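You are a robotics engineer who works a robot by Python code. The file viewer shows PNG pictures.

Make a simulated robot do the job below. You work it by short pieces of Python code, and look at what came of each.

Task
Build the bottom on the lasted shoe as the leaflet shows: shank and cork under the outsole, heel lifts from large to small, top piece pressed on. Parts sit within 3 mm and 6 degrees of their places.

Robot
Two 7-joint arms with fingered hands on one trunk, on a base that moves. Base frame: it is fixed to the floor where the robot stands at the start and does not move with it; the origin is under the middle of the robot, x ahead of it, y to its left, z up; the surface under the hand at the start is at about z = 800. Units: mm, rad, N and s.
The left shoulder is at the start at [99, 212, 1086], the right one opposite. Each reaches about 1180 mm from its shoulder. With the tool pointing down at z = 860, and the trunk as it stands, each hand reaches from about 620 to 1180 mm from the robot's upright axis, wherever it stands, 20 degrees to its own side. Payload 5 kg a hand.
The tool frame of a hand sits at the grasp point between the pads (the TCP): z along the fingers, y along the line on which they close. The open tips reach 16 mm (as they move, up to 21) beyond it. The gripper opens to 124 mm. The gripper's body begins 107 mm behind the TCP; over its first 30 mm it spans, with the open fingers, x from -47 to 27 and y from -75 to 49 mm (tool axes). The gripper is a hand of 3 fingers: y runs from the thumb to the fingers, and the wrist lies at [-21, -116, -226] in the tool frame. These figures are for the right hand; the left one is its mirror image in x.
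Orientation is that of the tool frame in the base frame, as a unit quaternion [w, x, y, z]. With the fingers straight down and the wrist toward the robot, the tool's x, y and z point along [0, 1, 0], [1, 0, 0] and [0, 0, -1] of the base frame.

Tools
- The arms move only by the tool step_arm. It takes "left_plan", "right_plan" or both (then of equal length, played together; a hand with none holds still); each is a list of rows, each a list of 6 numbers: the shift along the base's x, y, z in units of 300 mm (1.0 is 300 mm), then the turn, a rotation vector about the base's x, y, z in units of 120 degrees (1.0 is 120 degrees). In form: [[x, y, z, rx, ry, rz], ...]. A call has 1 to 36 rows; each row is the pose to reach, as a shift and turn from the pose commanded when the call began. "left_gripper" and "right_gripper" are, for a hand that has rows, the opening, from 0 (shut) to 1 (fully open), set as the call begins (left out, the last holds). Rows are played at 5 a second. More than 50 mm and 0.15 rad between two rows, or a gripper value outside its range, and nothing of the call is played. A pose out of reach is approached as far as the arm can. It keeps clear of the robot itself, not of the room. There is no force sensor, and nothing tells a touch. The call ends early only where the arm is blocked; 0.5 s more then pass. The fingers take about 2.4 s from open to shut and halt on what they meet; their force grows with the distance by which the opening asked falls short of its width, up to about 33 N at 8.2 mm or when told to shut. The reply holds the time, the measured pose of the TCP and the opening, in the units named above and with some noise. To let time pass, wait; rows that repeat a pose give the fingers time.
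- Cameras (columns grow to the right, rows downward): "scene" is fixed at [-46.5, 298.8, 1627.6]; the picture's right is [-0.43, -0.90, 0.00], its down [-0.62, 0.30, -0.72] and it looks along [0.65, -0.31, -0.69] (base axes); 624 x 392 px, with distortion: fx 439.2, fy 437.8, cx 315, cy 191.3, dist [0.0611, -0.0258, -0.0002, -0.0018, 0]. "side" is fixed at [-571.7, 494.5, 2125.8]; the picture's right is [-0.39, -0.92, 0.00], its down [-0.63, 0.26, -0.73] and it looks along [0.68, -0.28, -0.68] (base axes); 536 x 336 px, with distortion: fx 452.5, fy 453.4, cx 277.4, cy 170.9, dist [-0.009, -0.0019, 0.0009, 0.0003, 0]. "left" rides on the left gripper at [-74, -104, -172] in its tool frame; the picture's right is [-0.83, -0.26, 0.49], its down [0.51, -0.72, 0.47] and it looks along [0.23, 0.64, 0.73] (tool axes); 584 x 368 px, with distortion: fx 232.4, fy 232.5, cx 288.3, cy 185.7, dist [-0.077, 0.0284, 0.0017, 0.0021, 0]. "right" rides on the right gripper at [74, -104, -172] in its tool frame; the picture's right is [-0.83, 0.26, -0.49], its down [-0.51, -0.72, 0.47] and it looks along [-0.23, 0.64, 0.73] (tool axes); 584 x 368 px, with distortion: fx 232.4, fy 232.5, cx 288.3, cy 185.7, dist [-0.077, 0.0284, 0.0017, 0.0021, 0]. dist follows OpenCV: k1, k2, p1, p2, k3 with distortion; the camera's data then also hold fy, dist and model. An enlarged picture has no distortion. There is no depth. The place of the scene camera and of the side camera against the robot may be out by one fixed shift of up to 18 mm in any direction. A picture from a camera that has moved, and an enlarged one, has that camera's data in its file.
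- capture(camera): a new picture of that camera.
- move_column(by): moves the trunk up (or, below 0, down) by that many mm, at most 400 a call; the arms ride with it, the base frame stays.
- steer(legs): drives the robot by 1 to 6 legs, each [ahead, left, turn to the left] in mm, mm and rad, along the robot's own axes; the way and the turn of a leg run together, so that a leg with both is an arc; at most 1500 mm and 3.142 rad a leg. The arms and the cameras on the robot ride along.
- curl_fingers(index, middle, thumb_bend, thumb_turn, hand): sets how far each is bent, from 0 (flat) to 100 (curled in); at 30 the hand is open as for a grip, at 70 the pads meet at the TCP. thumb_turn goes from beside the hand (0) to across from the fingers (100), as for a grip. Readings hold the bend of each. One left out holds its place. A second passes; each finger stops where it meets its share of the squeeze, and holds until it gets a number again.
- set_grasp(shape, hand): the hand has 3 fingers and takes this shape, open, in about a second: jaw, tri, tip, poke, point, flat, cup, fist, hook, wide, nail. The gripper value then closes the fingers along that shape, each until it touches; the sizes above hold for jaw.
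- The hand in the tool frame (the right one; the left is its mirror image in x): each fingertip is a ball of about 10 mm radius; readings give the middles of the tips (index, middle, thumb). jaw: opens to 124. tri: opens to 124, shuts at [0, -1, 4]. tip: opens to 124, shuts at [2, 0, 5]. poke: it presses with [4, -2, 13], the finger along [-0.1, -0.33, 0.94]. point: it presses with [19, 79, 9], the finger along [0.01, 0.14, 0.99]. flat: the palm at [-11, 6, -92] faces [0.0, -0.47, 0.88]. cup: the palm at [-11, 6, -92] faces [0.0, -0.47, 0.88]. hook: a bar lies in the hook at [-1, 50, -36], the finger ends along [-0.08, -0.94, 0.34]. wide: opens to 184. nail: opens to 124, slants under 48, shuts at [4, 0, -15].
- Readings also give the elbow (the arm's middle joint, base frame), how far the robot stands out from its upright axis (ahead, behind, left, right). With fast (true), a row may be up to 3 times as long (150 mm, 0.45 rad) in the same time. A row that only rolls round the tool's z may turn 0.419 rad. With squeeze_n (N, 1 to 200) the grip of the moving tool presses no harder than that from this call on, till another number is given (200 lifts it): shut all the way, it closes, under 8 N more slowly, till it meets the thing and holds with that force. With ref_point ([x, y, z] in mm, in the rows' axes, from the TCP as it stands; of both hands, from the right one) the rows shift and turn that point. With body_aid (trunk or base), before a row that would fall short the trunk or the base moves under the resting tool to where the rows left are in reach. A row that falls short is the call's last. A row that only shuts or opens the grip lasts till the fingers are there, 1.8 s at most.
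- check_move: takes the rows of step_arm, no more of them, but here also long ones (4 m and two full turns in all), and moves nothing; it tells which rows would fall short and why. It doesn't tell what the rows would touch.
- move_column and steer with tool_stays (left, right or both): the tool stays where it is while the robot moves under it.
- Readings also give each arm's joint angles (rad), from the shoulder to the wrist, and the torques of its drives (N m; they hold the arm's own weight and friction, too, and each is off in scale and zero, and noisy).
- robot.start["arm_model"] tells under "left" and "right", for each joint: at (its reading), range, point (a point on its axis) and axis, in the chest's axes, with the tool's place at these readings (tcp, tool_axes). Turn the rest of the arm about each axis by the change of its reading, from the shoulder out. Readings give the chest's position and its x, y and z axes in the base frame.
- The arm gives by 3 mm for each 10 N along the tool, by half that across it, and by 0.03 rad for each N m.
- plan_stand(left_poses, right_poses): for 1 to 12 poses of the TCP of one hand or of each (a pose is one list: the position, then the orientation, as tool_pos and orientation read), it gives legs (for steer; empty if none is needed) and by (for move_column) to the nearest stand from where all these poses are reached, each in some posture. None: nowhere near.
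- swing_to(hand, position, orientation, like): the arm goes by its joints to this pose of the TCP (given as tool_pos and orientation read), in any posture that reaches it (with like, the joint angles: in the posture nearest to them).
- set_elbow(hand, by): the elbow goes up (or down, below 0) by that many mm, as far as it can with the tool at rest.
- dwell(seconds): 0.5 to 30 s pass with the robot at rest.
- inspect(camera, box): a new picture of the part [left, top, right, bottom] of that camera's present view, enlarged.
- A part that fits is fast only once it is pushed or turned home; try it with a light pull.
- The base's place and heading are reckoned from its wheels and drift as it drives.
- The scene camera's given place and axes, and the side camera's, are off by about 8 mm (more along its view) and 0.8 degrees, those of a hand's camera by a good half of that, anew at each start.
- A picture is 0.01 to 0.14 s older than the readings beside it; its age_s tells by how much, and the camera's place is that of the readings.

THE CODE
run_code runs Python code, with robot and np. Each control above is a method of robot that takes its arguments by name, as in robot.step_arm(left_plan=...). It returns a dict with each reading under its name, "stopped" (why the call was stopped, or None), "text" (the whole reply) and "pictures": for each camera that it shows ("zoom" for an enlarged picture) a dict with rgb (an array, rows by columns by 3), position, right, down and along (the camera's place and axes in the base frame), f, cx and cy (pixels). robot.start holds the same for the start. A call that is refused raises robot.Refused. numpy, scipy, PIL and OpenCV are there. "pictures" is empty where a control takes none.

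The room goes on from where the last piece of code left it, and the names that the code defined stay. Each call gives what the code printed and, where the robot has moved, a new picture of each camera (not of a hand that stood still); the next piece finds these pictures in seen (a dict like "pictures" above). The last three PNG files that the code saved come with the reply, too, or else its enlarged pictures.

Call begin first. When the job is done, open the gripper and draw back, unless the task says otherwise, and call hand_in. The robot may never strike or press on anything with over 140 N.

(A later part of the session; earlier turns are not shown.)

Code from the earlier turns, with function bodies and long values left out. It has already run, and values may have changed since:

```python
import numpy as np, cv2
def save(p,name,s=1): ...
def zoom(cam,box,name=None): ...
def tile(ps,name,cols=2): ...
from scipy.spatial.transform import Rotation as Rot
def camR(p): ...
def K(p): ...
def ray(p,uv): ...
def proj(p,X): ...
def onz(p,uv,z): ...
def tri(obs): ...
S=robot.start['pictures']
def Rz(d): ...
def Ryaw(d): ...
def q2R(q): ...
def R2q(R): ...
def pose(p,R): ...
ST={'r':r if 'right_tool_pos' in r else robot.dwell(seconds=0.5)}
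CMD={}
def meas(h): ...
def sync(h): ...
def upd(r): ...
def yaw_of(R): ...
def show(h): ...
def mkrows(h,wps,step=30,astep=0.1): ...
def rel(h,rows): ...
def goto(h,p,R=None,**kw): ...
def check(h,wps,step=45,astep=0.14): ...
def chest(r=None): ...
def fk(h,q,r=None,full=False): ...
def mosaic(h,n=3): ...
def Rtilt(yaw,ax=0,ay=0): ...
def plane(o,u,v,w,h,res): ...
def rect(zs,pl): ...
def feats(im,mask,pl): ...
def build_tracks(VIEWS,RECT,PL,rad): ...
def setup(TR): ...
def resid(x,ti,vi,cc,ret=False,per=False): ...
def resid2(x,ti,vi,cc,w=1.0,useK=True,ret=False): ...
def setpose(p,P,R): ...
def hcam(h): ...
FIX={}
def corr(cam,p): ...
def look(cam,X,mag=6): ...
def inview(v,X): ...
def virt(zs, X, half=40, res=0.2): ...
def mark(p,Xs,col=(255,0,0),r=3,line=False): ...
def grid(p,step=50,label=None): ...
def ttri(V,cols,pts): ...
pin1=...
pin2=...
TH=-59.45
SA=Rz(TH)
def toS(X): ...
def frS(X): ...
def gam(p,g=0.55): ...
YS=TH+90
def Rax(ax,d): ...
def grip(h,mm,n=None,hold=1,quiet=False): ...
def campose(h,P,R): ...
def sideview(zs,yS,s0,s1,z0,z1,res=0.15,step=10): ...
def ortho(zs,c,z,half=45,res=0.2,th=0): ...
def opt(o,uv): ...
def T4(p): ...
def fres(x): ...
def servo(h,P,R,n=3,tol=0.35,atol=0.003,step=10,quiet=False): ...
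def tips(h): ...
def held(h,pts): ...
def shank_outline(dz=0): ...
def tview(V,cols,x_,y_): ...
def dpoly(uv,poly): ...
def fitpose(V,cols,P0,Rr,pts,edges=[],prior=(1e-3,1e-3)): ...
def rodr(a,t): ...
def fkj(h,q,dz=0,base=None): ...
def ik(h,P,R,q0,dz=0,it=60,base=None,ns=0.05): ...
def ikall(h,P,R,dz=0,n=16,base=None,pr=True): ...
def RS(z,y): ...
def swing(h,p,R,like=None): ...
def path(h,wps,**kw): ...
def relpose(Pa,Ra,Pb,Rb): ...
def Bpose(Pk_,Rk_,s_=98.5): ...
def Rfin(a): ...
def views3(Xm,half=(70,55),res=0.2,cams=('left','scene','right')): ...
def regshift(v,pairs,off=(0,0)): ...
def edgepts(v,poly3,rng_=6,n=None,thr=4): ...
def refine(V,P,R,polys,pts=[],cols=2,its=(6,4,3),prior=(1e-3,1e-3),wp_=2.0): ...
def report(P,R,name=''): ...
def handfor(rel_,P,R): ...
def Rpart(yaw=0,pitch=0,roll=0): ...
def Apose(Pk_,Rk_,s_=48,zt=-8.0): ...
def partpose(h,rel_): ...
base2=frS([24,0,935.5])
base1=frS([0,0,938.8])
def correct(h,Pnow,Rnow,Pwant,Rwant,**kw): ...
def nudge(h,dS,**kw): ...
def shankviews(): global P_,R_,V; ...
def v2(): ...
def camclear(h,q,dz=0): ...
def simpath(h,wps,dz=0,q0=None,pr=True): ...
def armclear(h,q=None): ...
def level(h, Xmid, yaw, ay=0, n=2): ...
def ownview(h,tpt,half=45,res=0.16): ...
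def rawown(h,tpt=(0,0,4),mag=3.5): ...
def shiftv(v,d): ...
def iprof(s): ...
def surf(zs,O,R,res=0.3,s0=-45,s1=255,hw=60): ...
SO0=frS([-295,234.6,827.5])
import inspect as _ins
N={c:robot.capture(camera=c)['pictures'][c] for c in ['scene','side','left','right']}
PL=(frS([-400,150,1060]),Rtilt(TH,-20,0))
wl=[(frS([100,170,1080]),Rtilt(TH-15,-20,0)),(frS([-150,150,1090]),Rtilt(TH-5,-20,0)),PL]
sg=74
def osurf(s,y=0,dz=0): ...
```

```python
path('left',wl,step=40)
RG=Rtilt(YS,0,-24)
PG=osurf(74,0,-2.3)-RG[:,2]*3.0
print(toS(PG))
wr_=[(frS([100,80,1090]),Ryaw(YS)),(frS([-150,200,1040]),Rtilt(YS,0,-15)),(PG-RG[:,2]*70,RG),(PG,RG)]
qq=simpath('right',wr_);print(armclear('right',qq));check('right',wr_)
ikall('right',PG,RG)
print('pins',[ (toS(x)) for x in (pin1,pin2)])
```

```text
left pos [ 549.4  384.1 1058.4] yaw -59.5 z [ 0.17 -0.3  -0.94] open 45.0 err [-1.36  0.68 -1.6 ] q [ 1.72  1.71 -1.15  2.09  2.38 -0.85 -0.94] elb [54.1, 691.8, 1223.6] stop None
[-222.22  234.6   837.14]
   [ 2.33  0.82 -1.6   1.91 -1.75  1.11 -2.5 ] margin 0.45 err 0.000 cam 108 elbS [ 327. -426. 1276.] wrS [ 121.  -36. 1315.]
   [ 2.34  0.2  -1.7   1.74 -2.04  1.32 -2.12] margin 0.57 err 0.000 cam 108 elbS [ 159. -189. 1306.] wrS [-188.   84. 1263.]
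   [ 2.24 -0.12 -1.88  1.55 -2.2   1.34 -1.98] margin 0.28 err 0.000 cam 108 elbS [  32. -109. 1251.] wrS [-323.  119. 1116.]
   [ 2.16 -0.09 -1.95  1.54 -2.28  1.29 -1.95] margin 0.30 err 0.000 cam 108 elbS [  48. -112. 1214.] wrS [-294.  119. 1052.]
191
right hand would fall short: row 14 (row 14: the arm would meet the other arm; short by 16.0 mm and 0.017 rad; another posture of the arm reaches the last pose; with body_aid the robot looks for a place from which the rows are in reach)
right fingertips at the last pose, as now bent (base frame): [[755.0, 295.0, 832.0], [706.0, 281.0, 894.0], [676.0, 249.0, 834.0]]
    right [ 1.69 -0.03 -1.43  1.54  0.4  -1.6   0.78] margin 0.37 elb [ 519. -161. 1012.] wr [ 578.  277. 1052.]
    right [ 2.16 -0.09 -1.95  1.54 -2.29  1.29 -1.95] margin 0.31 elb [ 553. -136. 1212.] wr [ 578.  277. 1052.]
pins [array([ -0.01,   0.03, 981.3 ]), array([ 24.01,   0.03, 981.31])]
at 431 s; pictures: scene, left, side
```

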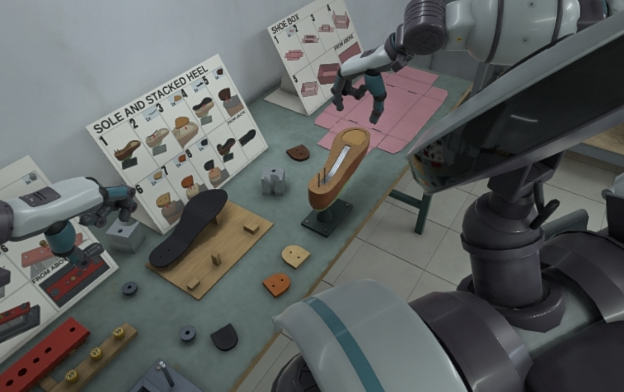

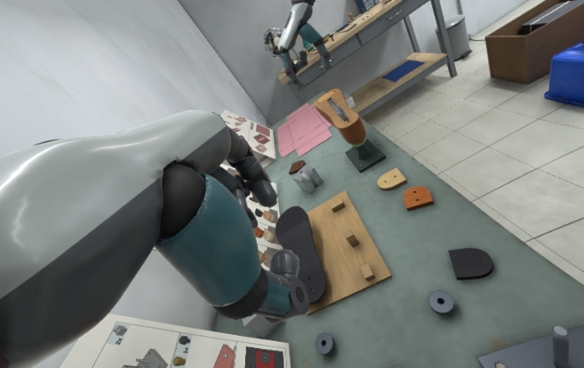

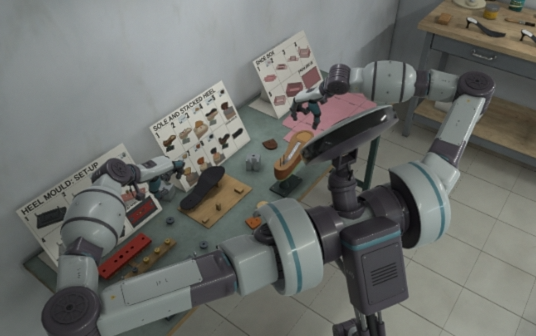

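```python
PL=(frS([-530,215,990]),Rtilt(TH+22,-25,0))
c=campose('left',*PL);print(toS(c['position']),proj(c,[osurf(0),osurf(74,29),osurf(74,-29),osurf(200)]))
wl=[(frS([-520,180,1050]),Rtilt(TH+15,-22,0)),PL]
simpath('left',wl);r=check('left',wl)
if 'every row' in r['text']:
    path('left',wl,step=30)
    check('right',wr_)
```

```text
[-651.89   86.14 1097.47] [[356.76 196.84]
 [344.69 176.02]
 [369.55 167.09]
 [354.81 135.73]]
   [ 2.04  1.92 -1.49  2.05  2.38 -0.83 -0.95] margin 0.42 err 0.000 cam 107 elbS [-955. -218. 1208.] wrS [-711.  151. 1216.]
   [ 2.17  1.91 -1.74  2.01  2.36 -0.67 -1.01] margin 0.48 err 0.000 cam 110 elbS [-955. -216. 1182.] wrS [-724.  160. 1145.]
every row is in reach
left fingertips at the last pose, as now bent (base frame): [[557.0, 512.0, 1016.0], [526.0, 556.0, 1039.0], [508.0, 550.0, 989.0]]
left pos [541.6 528.9 988.1] yaw -37.7 z [ 0.33 -0.26 -0.91] open 45.0 err [ 0.94  0.49 -1.9 ] q [ 1.85  1.91 -1.52  2.    2.55 -0.6  -1.17] elb [-40.4, 671.9, 1232.1] stop None
every row is in reach
right fingertips at the last pose, as now bent (base frame): [[755.0, 295.0, 832.0], [706.0, 281.0, 894.0], [676.0, 249.0, 834.0]]
at 433 s; pictures: scene, left, side
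```

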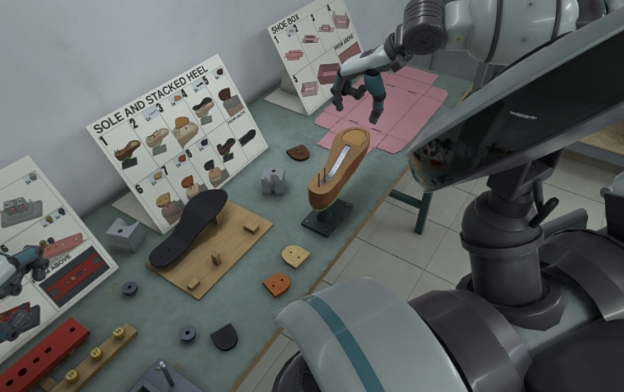

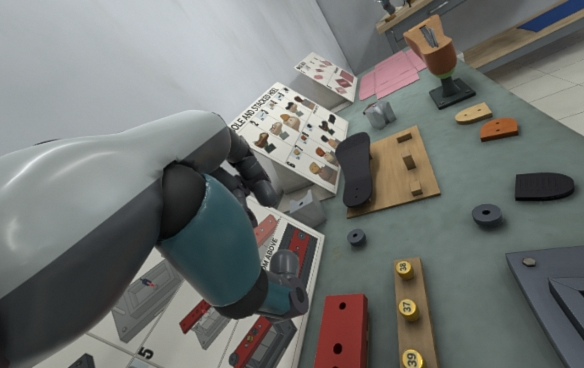

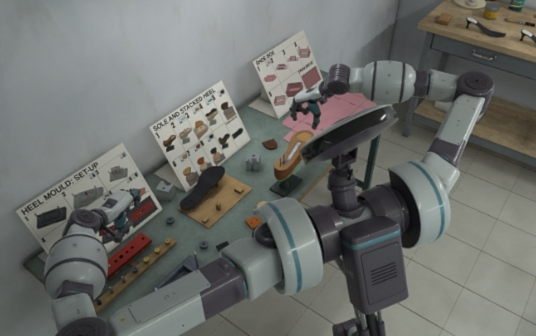

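```python
upd(robot.set_grasp(shape='jaw',hand='right'))
for o in (50,58,66,84):
    grip('right',o)
path('right',wr_[:2],step=35)
print(armclear('right'),camclear('right',ST['r']['right_joint angles']))
```

```text
opening 49.8 tips [[9.4, 34.2, 5.1], [-16.4, 33.8, 5.2], [0.3, -35.9, 2.8]] bend [54.0, 54.0, 53.0, 100.0] None
opening 56.4 tips [[8.7, 38.3, 5.4], [-16.9, 37.6, 4.6], [0.1, -38.7, 2.9]] bend [52.0, 52.0, 53.0, 100.0] None
opening 64.5 tips [[9.0, 41.7, 4.4], [-16.0, 41.9, 3.6], [-0.3, -43.4, 2.7]] bend [49.0, 49.0, 50.0, 100.0] None
opening 82.9 tips [[9.6, 51.6, 4.9], [-16.2, 52.1, 3.8], [0.7, -53.4, 3.6]] bend [43.0, 43.0, 44.0, 99.0] None
right pos [ 722.   193.5 1038.6] yaw 30.8 z [ 0.13 -0.22 -0.97] open 82.9 err [ 1.11 -0.04 -1.4 ] q [ 2.5   0.16 -1.87  1.74 -1.93  1.16 -2.05] elb [524.5, -255.4, 1370.5] stop None
326 107.66158978052394
at 442 s; pictures: scene, right, side
```

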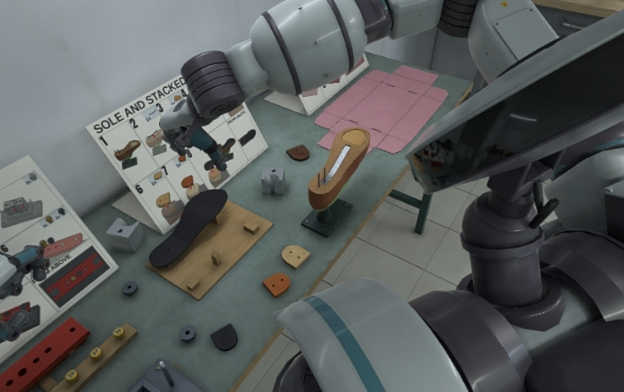

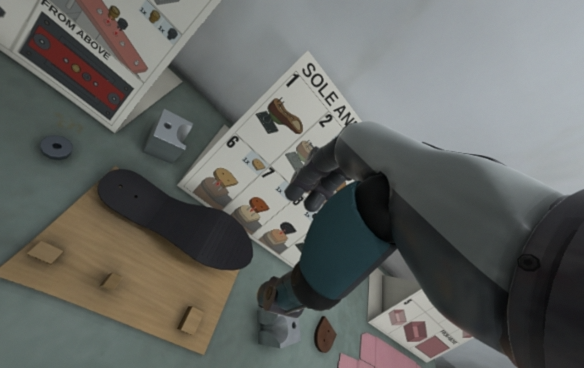

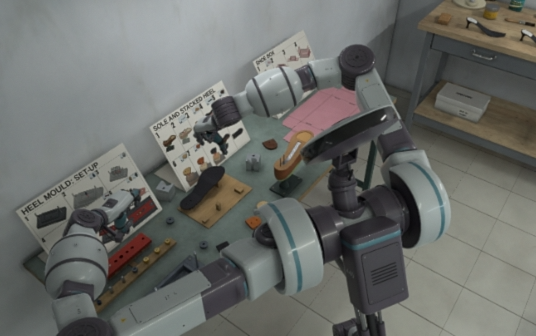

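```python
OUT=np.array([(-23,0),(-21,11),(-14,22),(-4,28.5),(5,30.5),(40,30.5),(60,29),(75,29),(88,32),(100,35.5),(120,42),(137,46),(155,46),(175,42.5),(200,33),(215,22),(224,6),(215,-11),(200,-24),(175,-37),(155,-42),(137,-42),(120,-39),(100,-34),(88,-31),(75,-29),(60,-29),(40,-30.5),(5,-30.5),(-4,-28.5),(-14,-22),(-21,-11),(-23,0)],float)
OUT3=np.c_[OUT,iprof(OUT[:,0])]
path('right',[(PG-RG[:,2]*110,RG),(PG-RG[:,2]*45,RG)],step=20,hold=1)
print(armclear('right'),camclear('right',ST['r']['right_joint angles']))
V=views3(osurf(55),(90,70),0.3)
W=[]
for v in V:
    v=mark(gam(v),SO0+OUT3@SA.T,(255,0,0),line=True);v=mark(v,[osurf(0),osurf(24)],(0,255,0),2);v=mark(v,tips('right'),(255,255,0),3);W.append(v)
tile(W,'a.png')
```

```text
right pos [705.8 289.1 877.4] yaw 30.5 z [ 0.21 -0.35 -0.91] open 83.0 err [ 1.12  0.02 -0.85] q [ 1.98 -0.06 -1.67  1.54 -2.44  1.5  -2.14] elb [550.7, -148.0, 1140.5] stop None
161 107.66026428178645
at 445 s; pictures: scene, right, side, a.png
```

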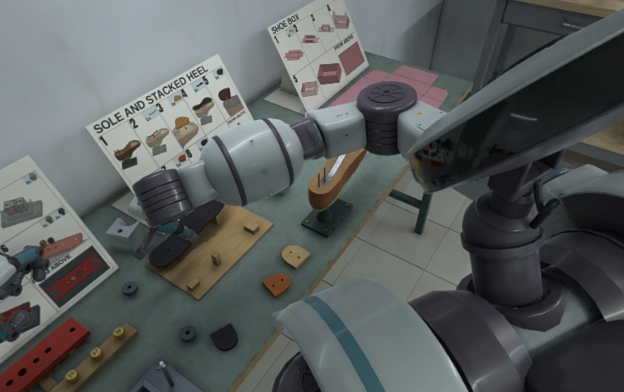

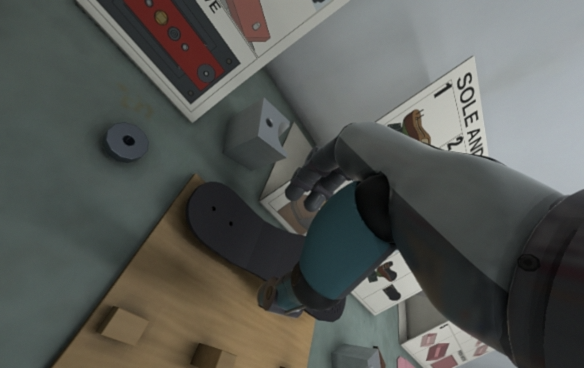

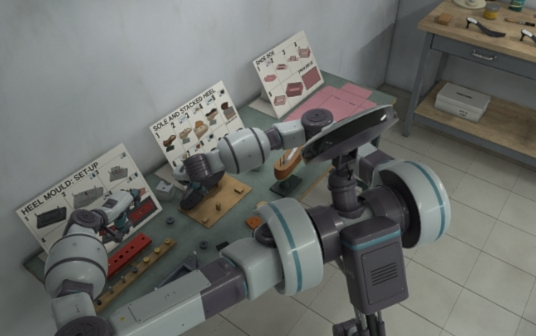

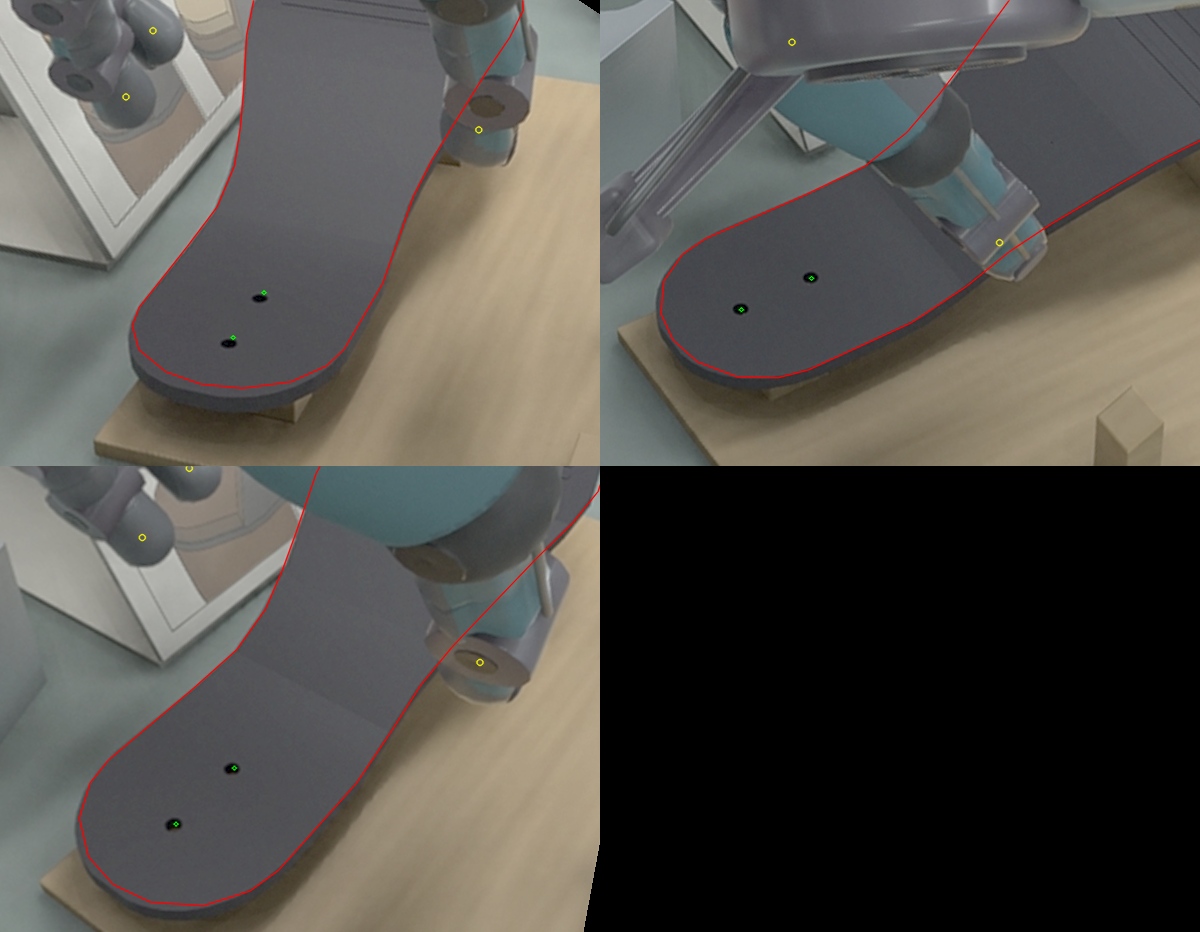

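```python
upd(robot.set_elbow(hand='right',by=60));show('right');print(armclear('right'))
sync('right')
RG=Rtilt(YS,-1.5,-25);nrm=-Rtilt(YS,0,-25)[:,2]
Xm=osurf(74,0,0)-nrm*3.4
PG=Xm-RG@np.array([0,0,3.9])
grip('right',80,quiet=True)
path('right',[(PG+nrm*25,RG)],step=12,quiet=True);path('right',[(PG,RG)],step=6,hold=2)
servo('right',PG,RG)
print(armclear('right'))
def edgerel(t):
    t=(t-SO0)@SA;return np.c_[t[:,0],t[:,1],t[:,2]-iprof(t[:,0])].round(1).tolist()
print('tips (s,y,z rel. top)',edgerel(tips('right')))
V=views3(osurf(62),(70,50),0.22)
W=[]
for v in V:
    v=mark(gam(v),SO0+OUT3@SA.T,(255,0,0),line=True);v=mark(v,[osurf(0),osurf(24)],(0,255,0),2);v=mark(v,tips('right'),(255,255,0),3);W.append(v)
tile(W,'a.png')
```

```text
right pos [705.4 289.  877.5] yaw 30.6 z [ 0.21 -0.35 -0.91] open 83.0 err [ 0.72 -0.08 -0.75] q [ 2.09 -0.08 -1.8   1.54 -2.34  1.41 -2.04] elb [553.6, -141.2, 1192.2] stop None
194
right pos [715.2 273.5 837.9] yaw 31.0 z [ 0.23 -0.35 -0.91] open 78.8 err [0.79 1.1  0.75] q [ 1.95 -0.03 -1.73  1.55 -2.5   1.45 -2.11] elb [553.3, -160.8, 1120.2] stop None
servo right err(S) [-0.21 -0.35  0.35] rot(S) mrad [ 0.02  5.08 -0.83] open 78.8
136
tips (s,y,z rel. top) [[67.3, 48.3, -3.1], [88.6, 49.5, -2.3], [75.6, -51.2, -4.5]]
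at 451 s; pictures: scene, right, side, a.png
```

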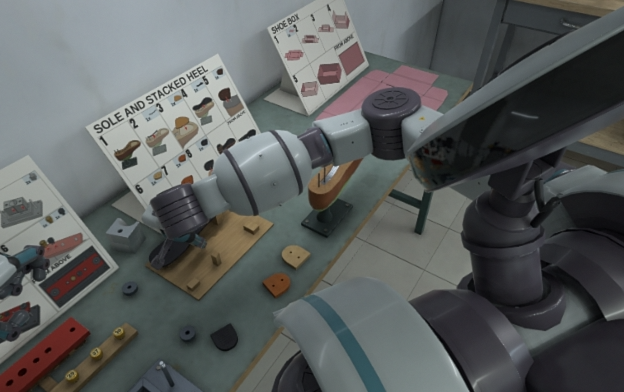

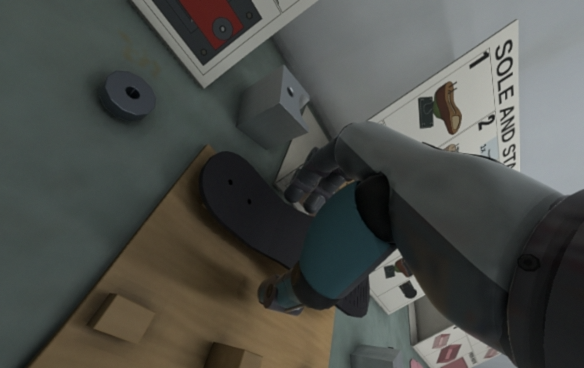

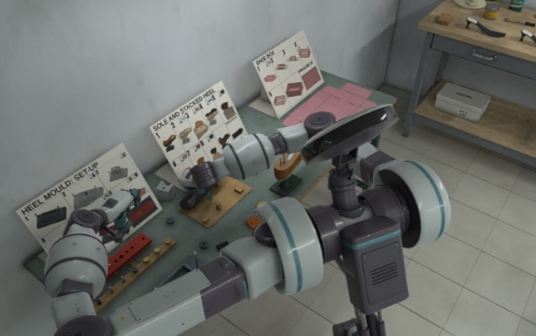

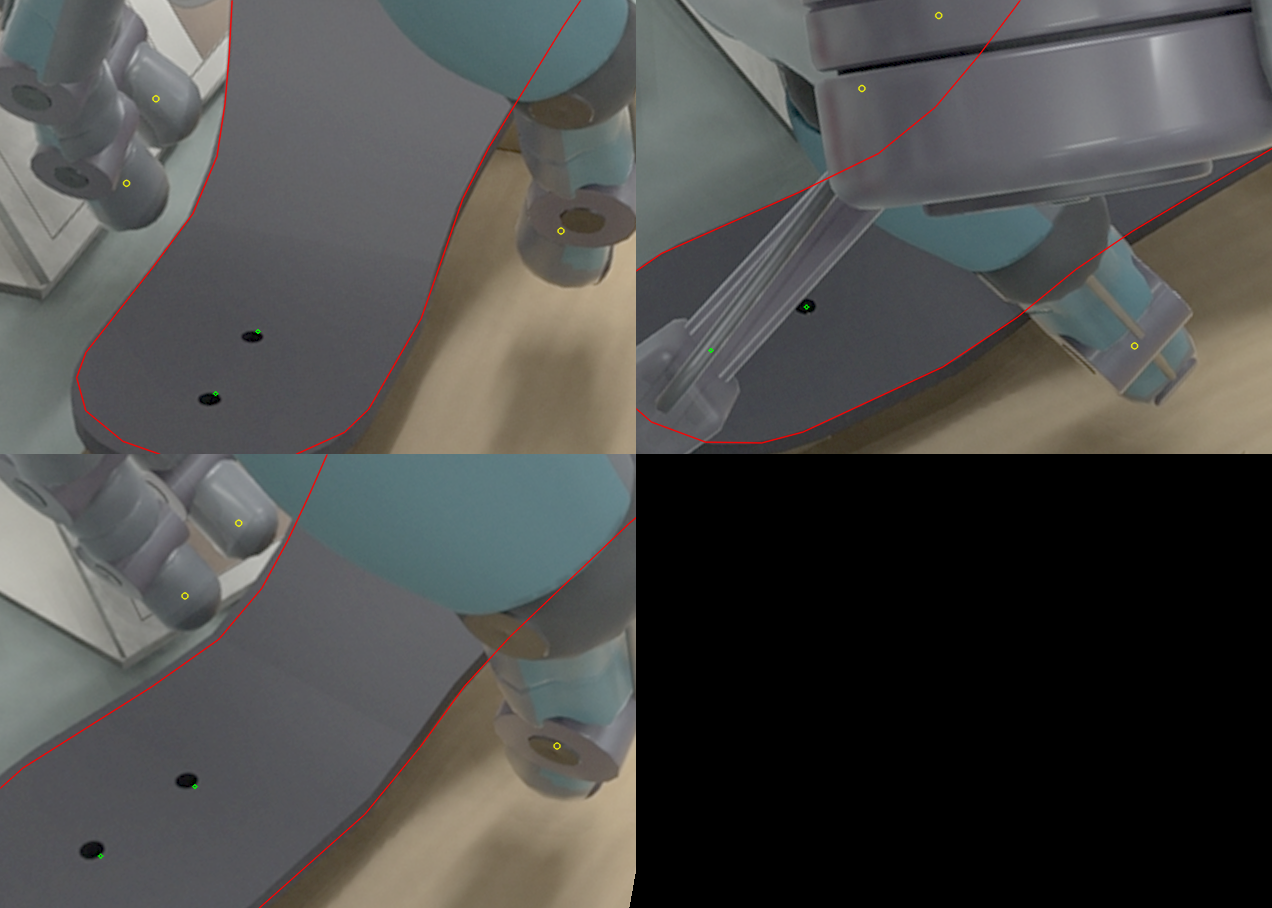

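```python
nudge('right',[0,2.2,0.4],quiet=True)
grip('right',66,hold=2)
grip('right',0,n=7,hold=6)
grip('right',0,n=15,hold=4)
show('right')
print('tips (s,y,z rel. top)',edgerel(tips('right')))
def osview(X,half=(70,50),res=0.22,O=None,R=None,cams=('left','scene','right'),name='a.png'):
    O=SO0 if O is None else O;R=SA if R is None else R
    V=views3(X,half,res,cams);W=[]
    for v in V:
        v=mark(gam(v),O+OUT3@R.T,(255,0,0),line=True);v=mark(v,[O,O+24*R[:,0]],(0,255,0),2);v=mark(v,tips('right'),(255,255,0),3);W.append(v)
    tile(W,name);return V
V=osview(osurf(55))
```

```text
opening 65.3 tips [[9.5, 42.2, 4.8], [-15.6, 42.7, 4.9], [0.0, -44.2, 3.4]] bend [49.0, 49.0, 49.0, 100.0] None
opening 55.9 tips [[8.9, 35.8, 4.6], [-16.1, 38.6, 4.1], [0.0, -40.1, 4.0]] bend [53.0, 51.0, 52.0, 100.0] None
opening 54.5 tips [[8.1, 35.9, 4.7], [-15.6, 38.3, 5.0], [0.2, -38.7, 4.4]] bend [53.0, 52.0, 53.0, 100.0] None
right pos [714.2 271.9 837.5] yaw 31.0 z [ 0.23 -0.35 -0.91] open 54.5 err [-0.82 -0.8   1.09] q [ 1.95 -0.03 -1.73  1.54 -2.5   1.45 -2.11] elb [550.9, -158.1, 1122.1] stop None
tips (s,y,z rel. top) [[68.5, 35.5, -3.6], [90.1, 37.8, -4.4], [76.1, -39.1, -5.0]]
at 456 s; pictures: scene, right, side, a.png
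```

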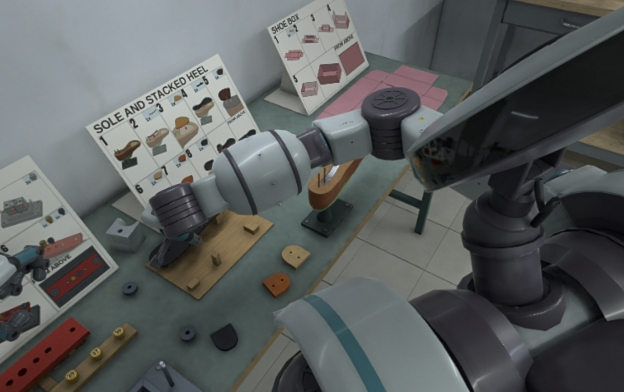

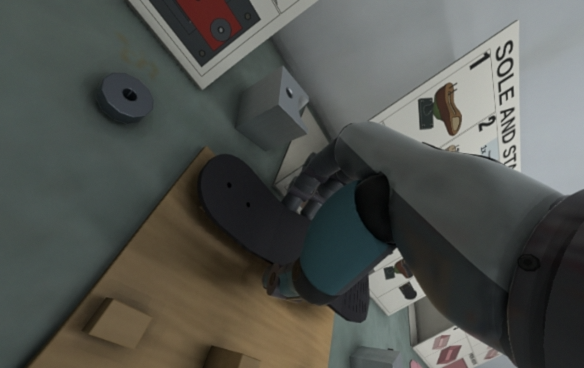

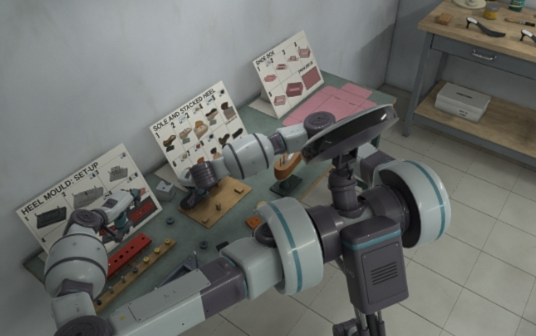

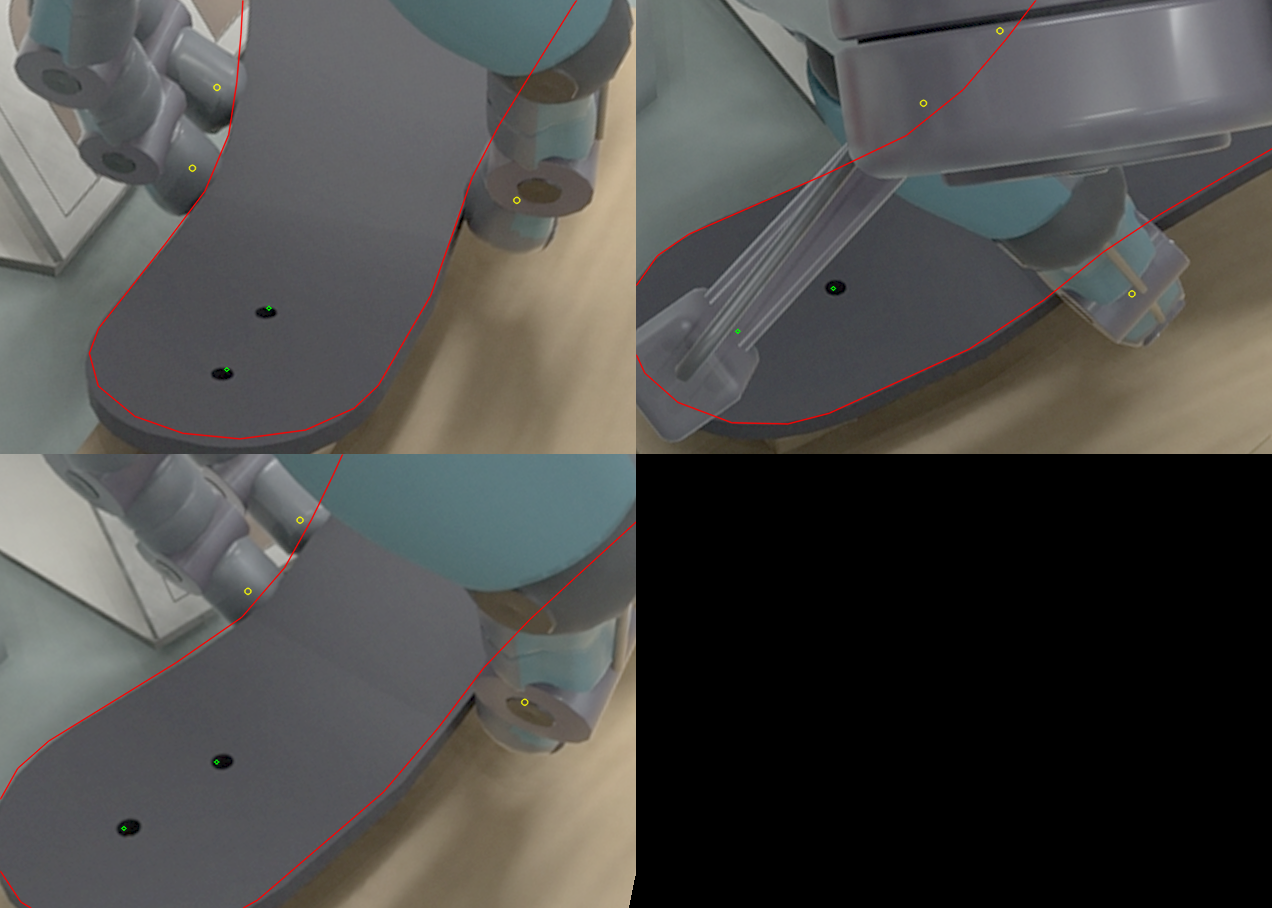

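```python
Pm,Rm=meas('right');Pm=(Pm+CMD['right'][0])/2
RELO=relpose(Pm,Rm,SO0,SA);print(RELO[0])
BOXO=[185,135,345,236]
raw0=zoom('right',BOXO)
goto('right',CMD['right'][0]+[0,0,15],step=3,hold=4)
raw1=zoom('right',BOXO)
tile([gam(raw0),gam(raw1)],'b.png')
O_,R_=partpose('right',RELO);report(O_,R_)
V=osview(O_+R_@[70,0,8],(125,85),0.38,O_,R_)
```

```text
[ 71.11   0.35 -22.45]
right pos [714.2 272.2 851.5] yaw 31.2 z [ 0.23 -0.34 -0.91] open 54.5 err [-0.82 -0.5   0.09] q [ 1.96 -0.03 -1.72  1.56 -2.48  1.46 -2.12] elb [551.6, -163.7, 1132.3] stop None
 S pos [-295.16  233.96  842.4 ] yaw 0.21 pitch(toe up) -0.27 roll 0.20
at 458 s; pictures: scene, right, side, b.png, a.png
```

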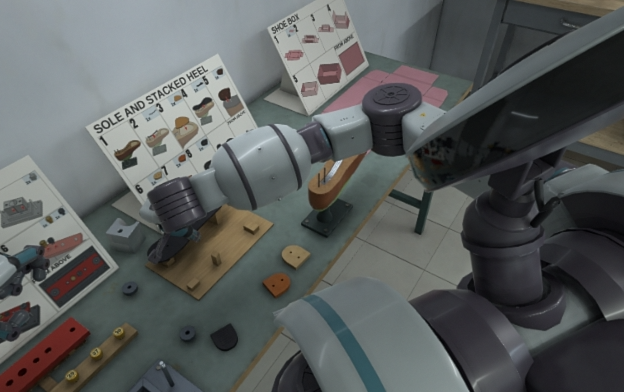

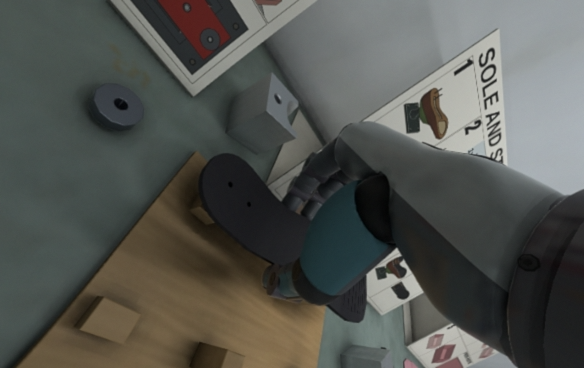

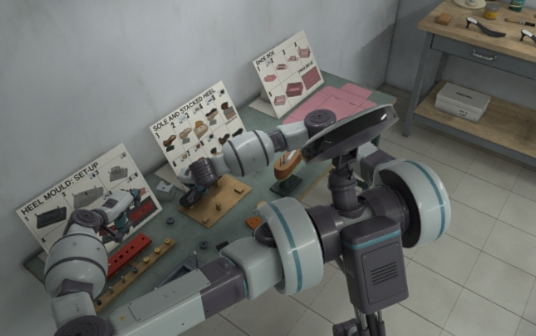

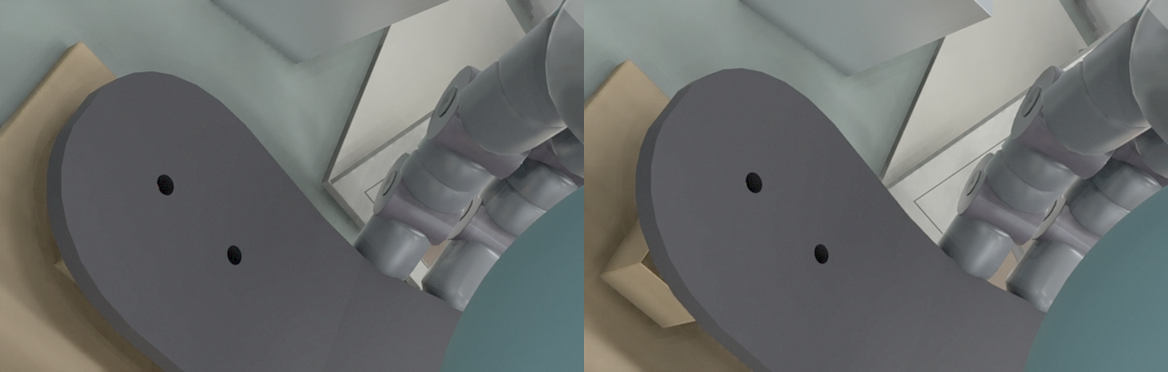

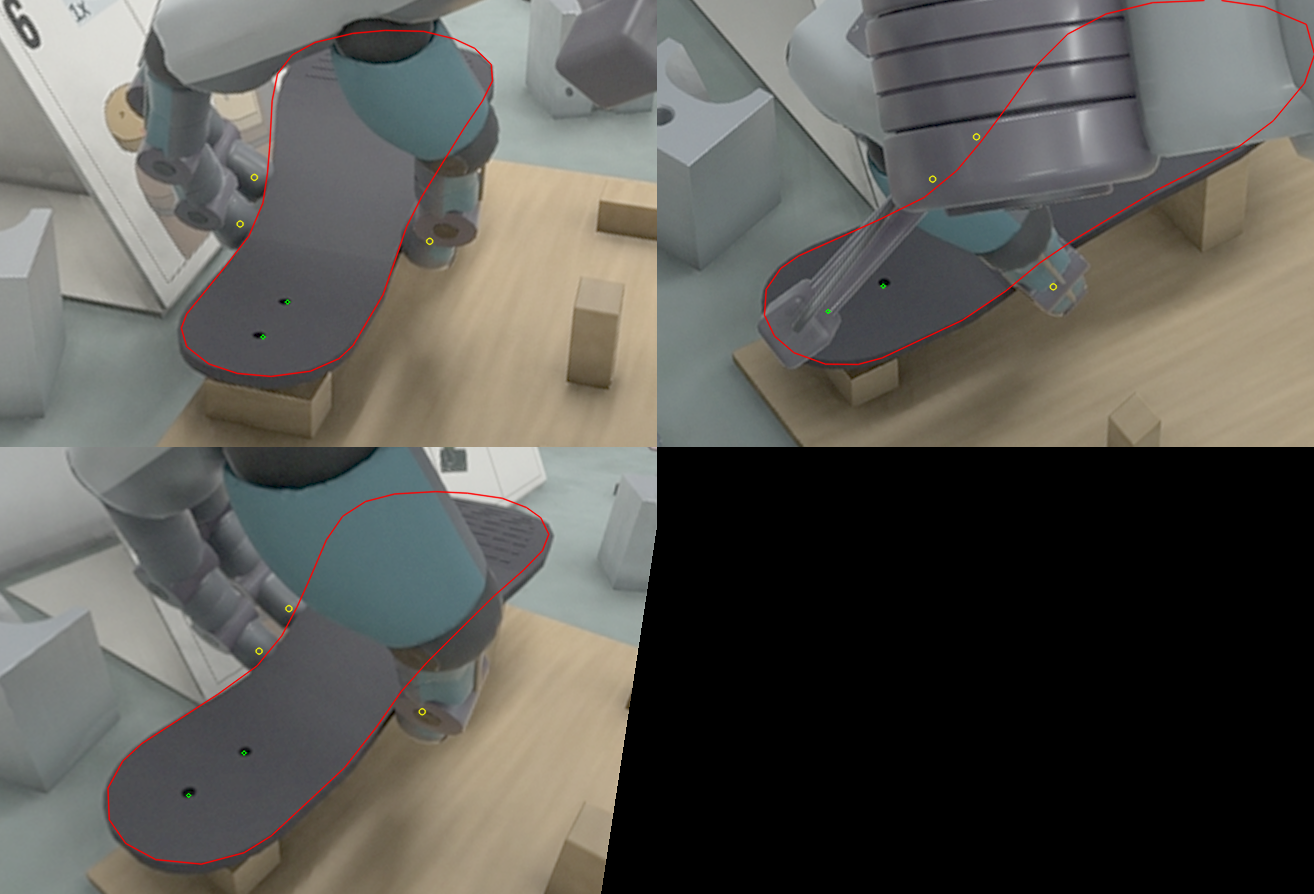

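```python
def opose(s,y,z,yaw=0,pitch=0,roll=0): return handfor(RELO,frS([s,y,z]),Rpart(yaw,pitch,roll))
wc=[opose(-295,232,900),opose(-270,190,1000),opose(-200,120,1020),opose(0,0,1020)]
qq=simpath('right',wc+[opose(0,0,944)]);r=check('right',wc+[opose(0,0,944)])
if 'every row' in r['text']:
    path('right',wc[:2],step=9,hold=1)
    raw2=zoom('right',BOXO);print(armclear('right'))
    tile([gam(raw1),gam(raw2)],'b.png')
```

```text
[ 2.2  -0.05 -1.84  1.6  -2.27  1.38 -2.01] margin 0.35 err 0.000 cam 108 elbS [  64. -119. 1239.] wrS [-295.  111. 1121.]
   [ 2.38  0.05 -1.8   1.76 -2.12  1.41 -2.01] margin 0.38 err 0.000 cam 108 elbS [  98. -153. 1324.] wrS [-270.   69. 1221.]
   [ 2.42  0.25 -1.79  1.99 -2.12  1.43 -2.  ] margin 0.52 err 0.000 cam 108 elbS [ 175. -213. 1341.] wrS [-200.   -1. 1241.]
   [ 2.36  0.8  -1.76  2.26 -2.21  1.37 -2.25] margin 0.25 err 0.000 cam 108 elbS [ 324. -419. 1287.] wrS [  -0. -121. 1241.]
   [ 2.24  0.79 -1.82  2.27 -2.38  1.34 -2.19] margin 0.24 err 0.000 cam 108 elbS [ 327. -409. 1242.] wrS [  -0. -121. 1165.]
every row is in reach
right fingertips at the last pose, as now bent (base frame): [[691.0, -78.0, 947.0], [704.0, -95.0, 957.0], [630.0, -121.0, 949.0]]
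right pos [ 690.1  229.3 1010.8] yaw 31.1 z [ 0.23 -0.35 -0.91] open 54.4 err [1.19 1.2  1.35] q [ 2.14  0.07 -1.56  1.75 -2.3   1.62 -2.18] elb [559.3, -211.7, 1214.1] stop None
248
at 462 s; pictures: scene, right, side, b.png
```

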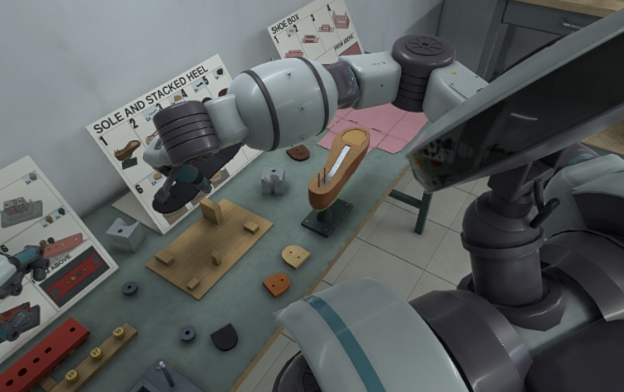

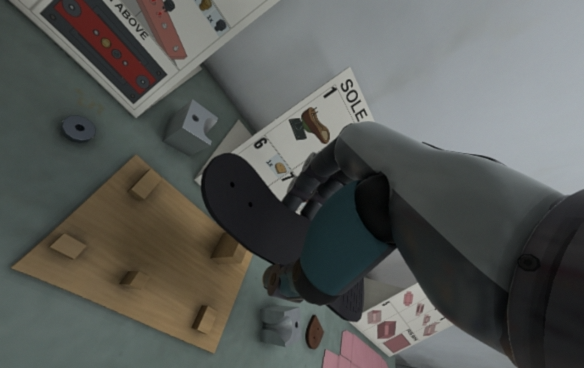

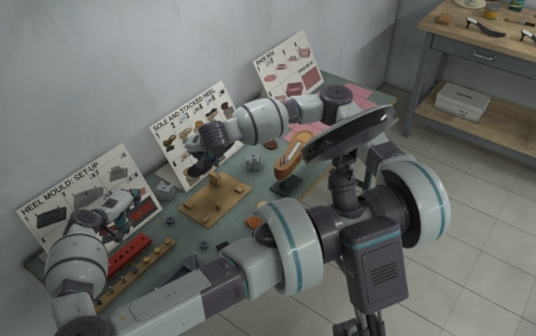

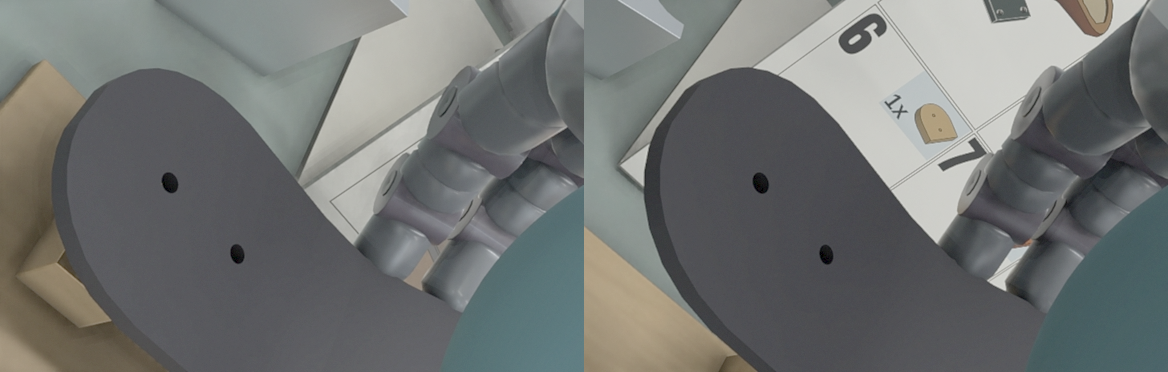

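```python
def dark_centroid(im,c,r=16,pr=False):
    g=im.astype(float).mean(2);x0,y0=int(c[0]),int(c[1])
    for it in range(3):
        sub=g[y0-r:y0+r+1,x0-r:x0+r+1];bg=np.percentile(sub,70);lo=np.percentile(sub,2);w=np.clip((bg*0.5+lo*0.5+0.25*(bg-lo)-sub)/(0.5*(bg-lo)),0,1)
        yy,xx=np.mgrid[-r:r+1,-r:r+1];cx=x0+(w*xx).sum()/w.sum();cy=y0+(w*yy).sum()/w.sum();x0,y0=int(round(cx)),int(round(cy))
    return np.array([cx,cy])
HC=[np.array([177,183.]),np.array([242,254.])]
def holes_raw(p=None):
    global HC
    p=zoom('right',BOXO) if p is None else p
    HC=[dark_centroid(p['rgb'],c) for c in HC];return np.round(np.array(HC).ravel(),1),p
for p_ in (raw0,raw1,raw2): print(holes_raw(p_)[0])
print(ST['r'].keys())
print('now',holes_raw()[0])
r=upd(robot.dwell(seconds=1.5));print(r['text'][:60]);print('dwell',holes_raw()[0])
r=grip('right',0,n=26,hold=3);print(r['text'][:60]);print('26N',holes_raw()[0])
r=upd(robot.dwell(seconds=1.5));print(r['text'][:60]);h_,raw3=holes_raw();print('dwell',h_)
tile([gam(raw2),gam(raw3)],'b.png')
```

```text
[165.  184.4 233.9 254.8]
[169.5 182.3 236.9 253.6]
[176.2 182.7 241.8 254.2]
dict_keys(['stopped', 'text', 'time_s', 'left_tool_pos', 'left_orientation', 'left_opening', 'left_shape', 'left_bend', 'left_fingertips', 'left_joint angles', 'left_joint torques', 'left_elbow', 'right_tool_pos', 'right_orientation', 'right_opening', 'right_shape', 'right_bend', 'right_fingertips', 'right_joint angles', 'right_joint torques', 'right_elbow', "right joints allow a turn about the tool's z of", 'trunk travel left (down, up)', 'robot x, y, heading', 'stands out', 'chest position', 'chest axes', 'pictures'])
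now [176.2 182.7 241.9 254.2]
time_s: 463.4
left_tool_pos: [540.0, 530.2, 988.3]
left_orie
dwell [176.2 182.6 241.8 254.2]
opening 52.2 tips [[9.7, 34.8, 5.2], [-15.6, 38.3, 5.0], [0.0, -39.1, 3.5]] bend [54.0, 52.0, 55.0, 100.0] None
time_s: 464.1
left_tool_pos: [540.0, 530.2, 988.3]
left_orie
26N [175.7 182.3 241.2 254.2]
time_s: 465.6
left_tool_pos: [540.0, 530.2, 988.3]
left_orie
dwell [175.6 182.  241.1 254. ]
at 466 s; pictures: scene, side, b.png
```

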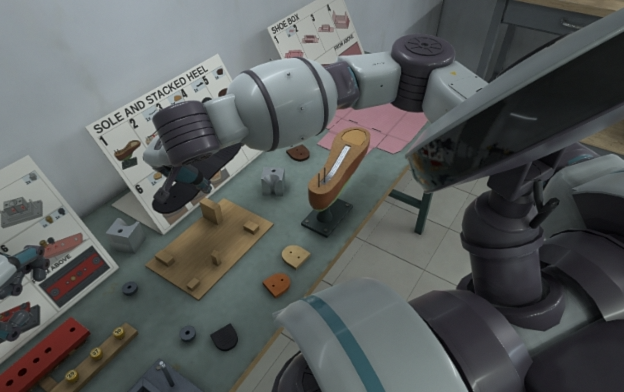

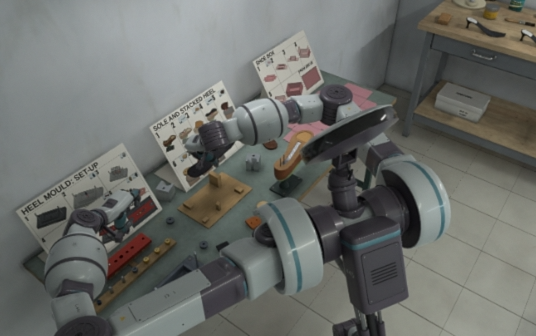

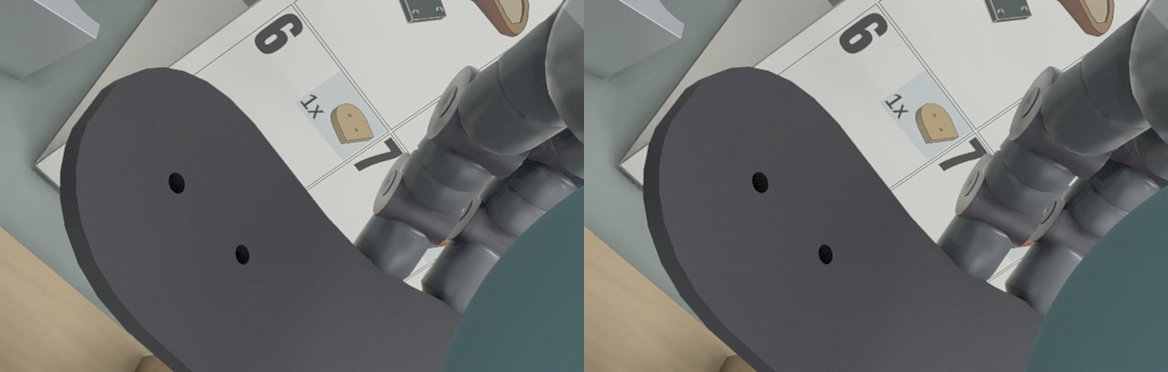

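```python
def smooth(h,wps,vmax=12,amax=2.0,hold=2,**kw):
    # dense path, then re-time with ease in and out (mm per row)
    rows=[CMD[h]]+mkrows(h,wps,0.5,0.002)
    d=[0]+[max(np.linalg.norm(b[0]-a[0]),250*Rot.from_matrix(b[1]@a[1].T).magnitude()) for a,b in zip(rows[:-1],rows[1:])]
    s=np.cumsum(d);L=s[-1]
    if L<1e-6: return True
    v=min(vmax,np.sqrt(L*amax));T=L/v+v/amax;n=int(np.ceil(T));t=np.arange(1,n+1)*T/n;ta=v/amax
    x=np.where(t<ta,amax*t*t/2,np.where(t<T-ta,v*(t-ta/2),L-amax*(T-t)**2/2))
    out=[rows[min(len(rows)-1,int(np.searchsorted(s,xx-1e-6)))] for xx in x];out[-1]=rows[-1]
    return path(h,out,step=50,astep=0.15,hold=hold,**kw)
smooth('right',wc[2:],vmax=14)
print(holes_raw()[0])
OBS=(frS([-20,205,975]),Rtilt(TH-25,-20,0))
wl=[(frS([-480,200,1040]),Rtilt(TH+10,-22,0)),(frS([-250,200,1020]),Rtilt(TH-10,-20,0)),OBS]
simpath('left',wl);r=check('left',wl);print(toS(campose('left',*OBS)['position']),proj(campose('left',*OBS),[pin1,pin2]))
print('right cam',toS(hcam('right')[0]))
```

```text
right pos [ 662.9 -101.1 1029. ] yaw 31.1 z [ 0.23 -0.35 -0.91] open 51.6 err [ 0.38 -0.11 -0.45] q [ 2.14  0.8  -1.5   2.26 -2.25  1.51 -2.37] elb [437.3, -533.0, 1213.1] stop None
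[177.1 184.3 242.3 255.7]
   [ 2.01  1.81 -1.48  1.99  2.4  -0.84 -1.  ] margin 0.42 err 0.000 cam 107 elbS [-938. -167. 1205.] wrS [-673.  188. 1206.]
   [ 1.89  1.32 -1.33  1.89  2.25 -0.88 -0.9 ] margin 0.49 err 0.000 cam 106 elbS [-805.   20. 1171.] wrS [-429.  253. 1192.]
   [ 1.71  0.75 -1.08  1.51  2.02 -1.09 -0.92] margin 0.65 err 0.000 cam 96 elbS [-573.  114. 1070.] wrS [-179.  303. 1147.]
every row is in reach
left fingertips at the last pose, as now bent (base frame): [[790.0, 58.0, 998.0], [801.0, 109.0, 1026.0], [784.0, 122.0, 978.0]]
[-188.32  202.05 1096.12] [[404.23  88.31]
 [387.03  90.32]]
right cam [ -66.1  -108.21 1157.17]
at 472 s; pictures: scene, right, side, 777_zoom.png
```

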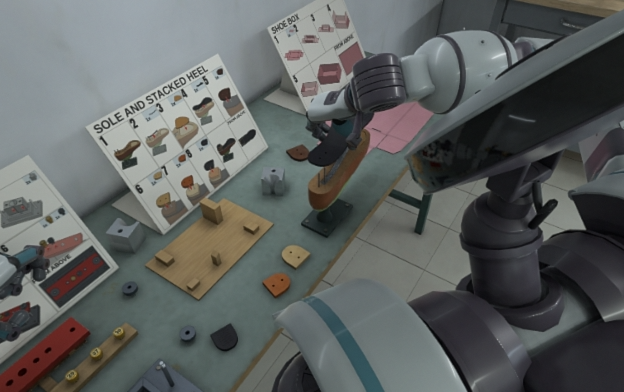

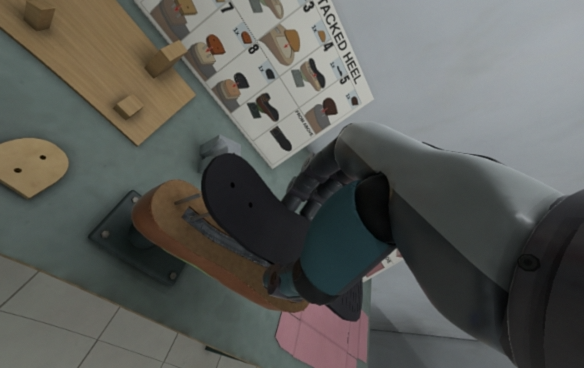

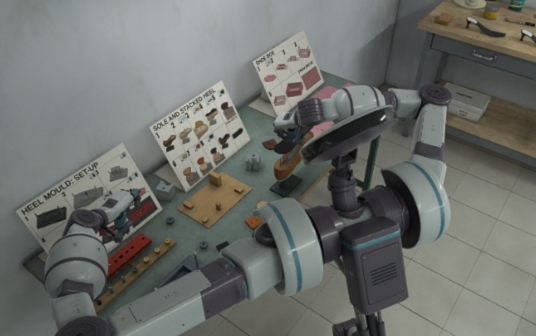

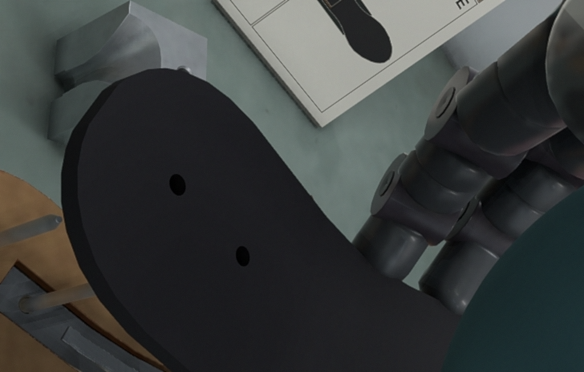

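```python
path('left',wl,step=35,hold=1)
O_,R_=partpose('right',RELO);report(O_,R_)
def pinmark(v):
    for b_,p_ in ((base1,pin1),(base2,pin2)): v=mark(v,[b_,p_],(0,200,255),line=True)
    return v
def osview(X,half=(70,50),res=0.22,O=None,R=None,cams=('left','scene','right'),name='a.png',g=0.55):
    V=views3(X,half,res,cams);W=[]
    for v in V:
        v=mark(gam(v,g),O+OUT3@R.T,(255,0,0),line=True);v=mark(v,[O,O+24*R[:,0]],(0,255,0),2);v=mark(v,[pin1,pin2,base1,base2],(0,200,255),2);W.append(v)
    tile(W,name);return V
V=osview(frS([15,0,985]),(60,55),0.2,O_,R_)
```

```text
left pos [789.7  86.6 973.5] yaw -84.3 z [ 0.03 -0.34 -0.94] open 45.0 err [-1.58  2.48 -1.5 ] q [ 1.86  0.79 -1.32  1.51  2.19 -0.98 -1.01] elb [432.0, 528.3, 1124.5] stop None
 S pos [   0.24    0.08 1020.21] yaw 0.04 pitch(toe up) 0.03 roll -0.27
at 476 s; pictures: scene, left, side, a.png
```

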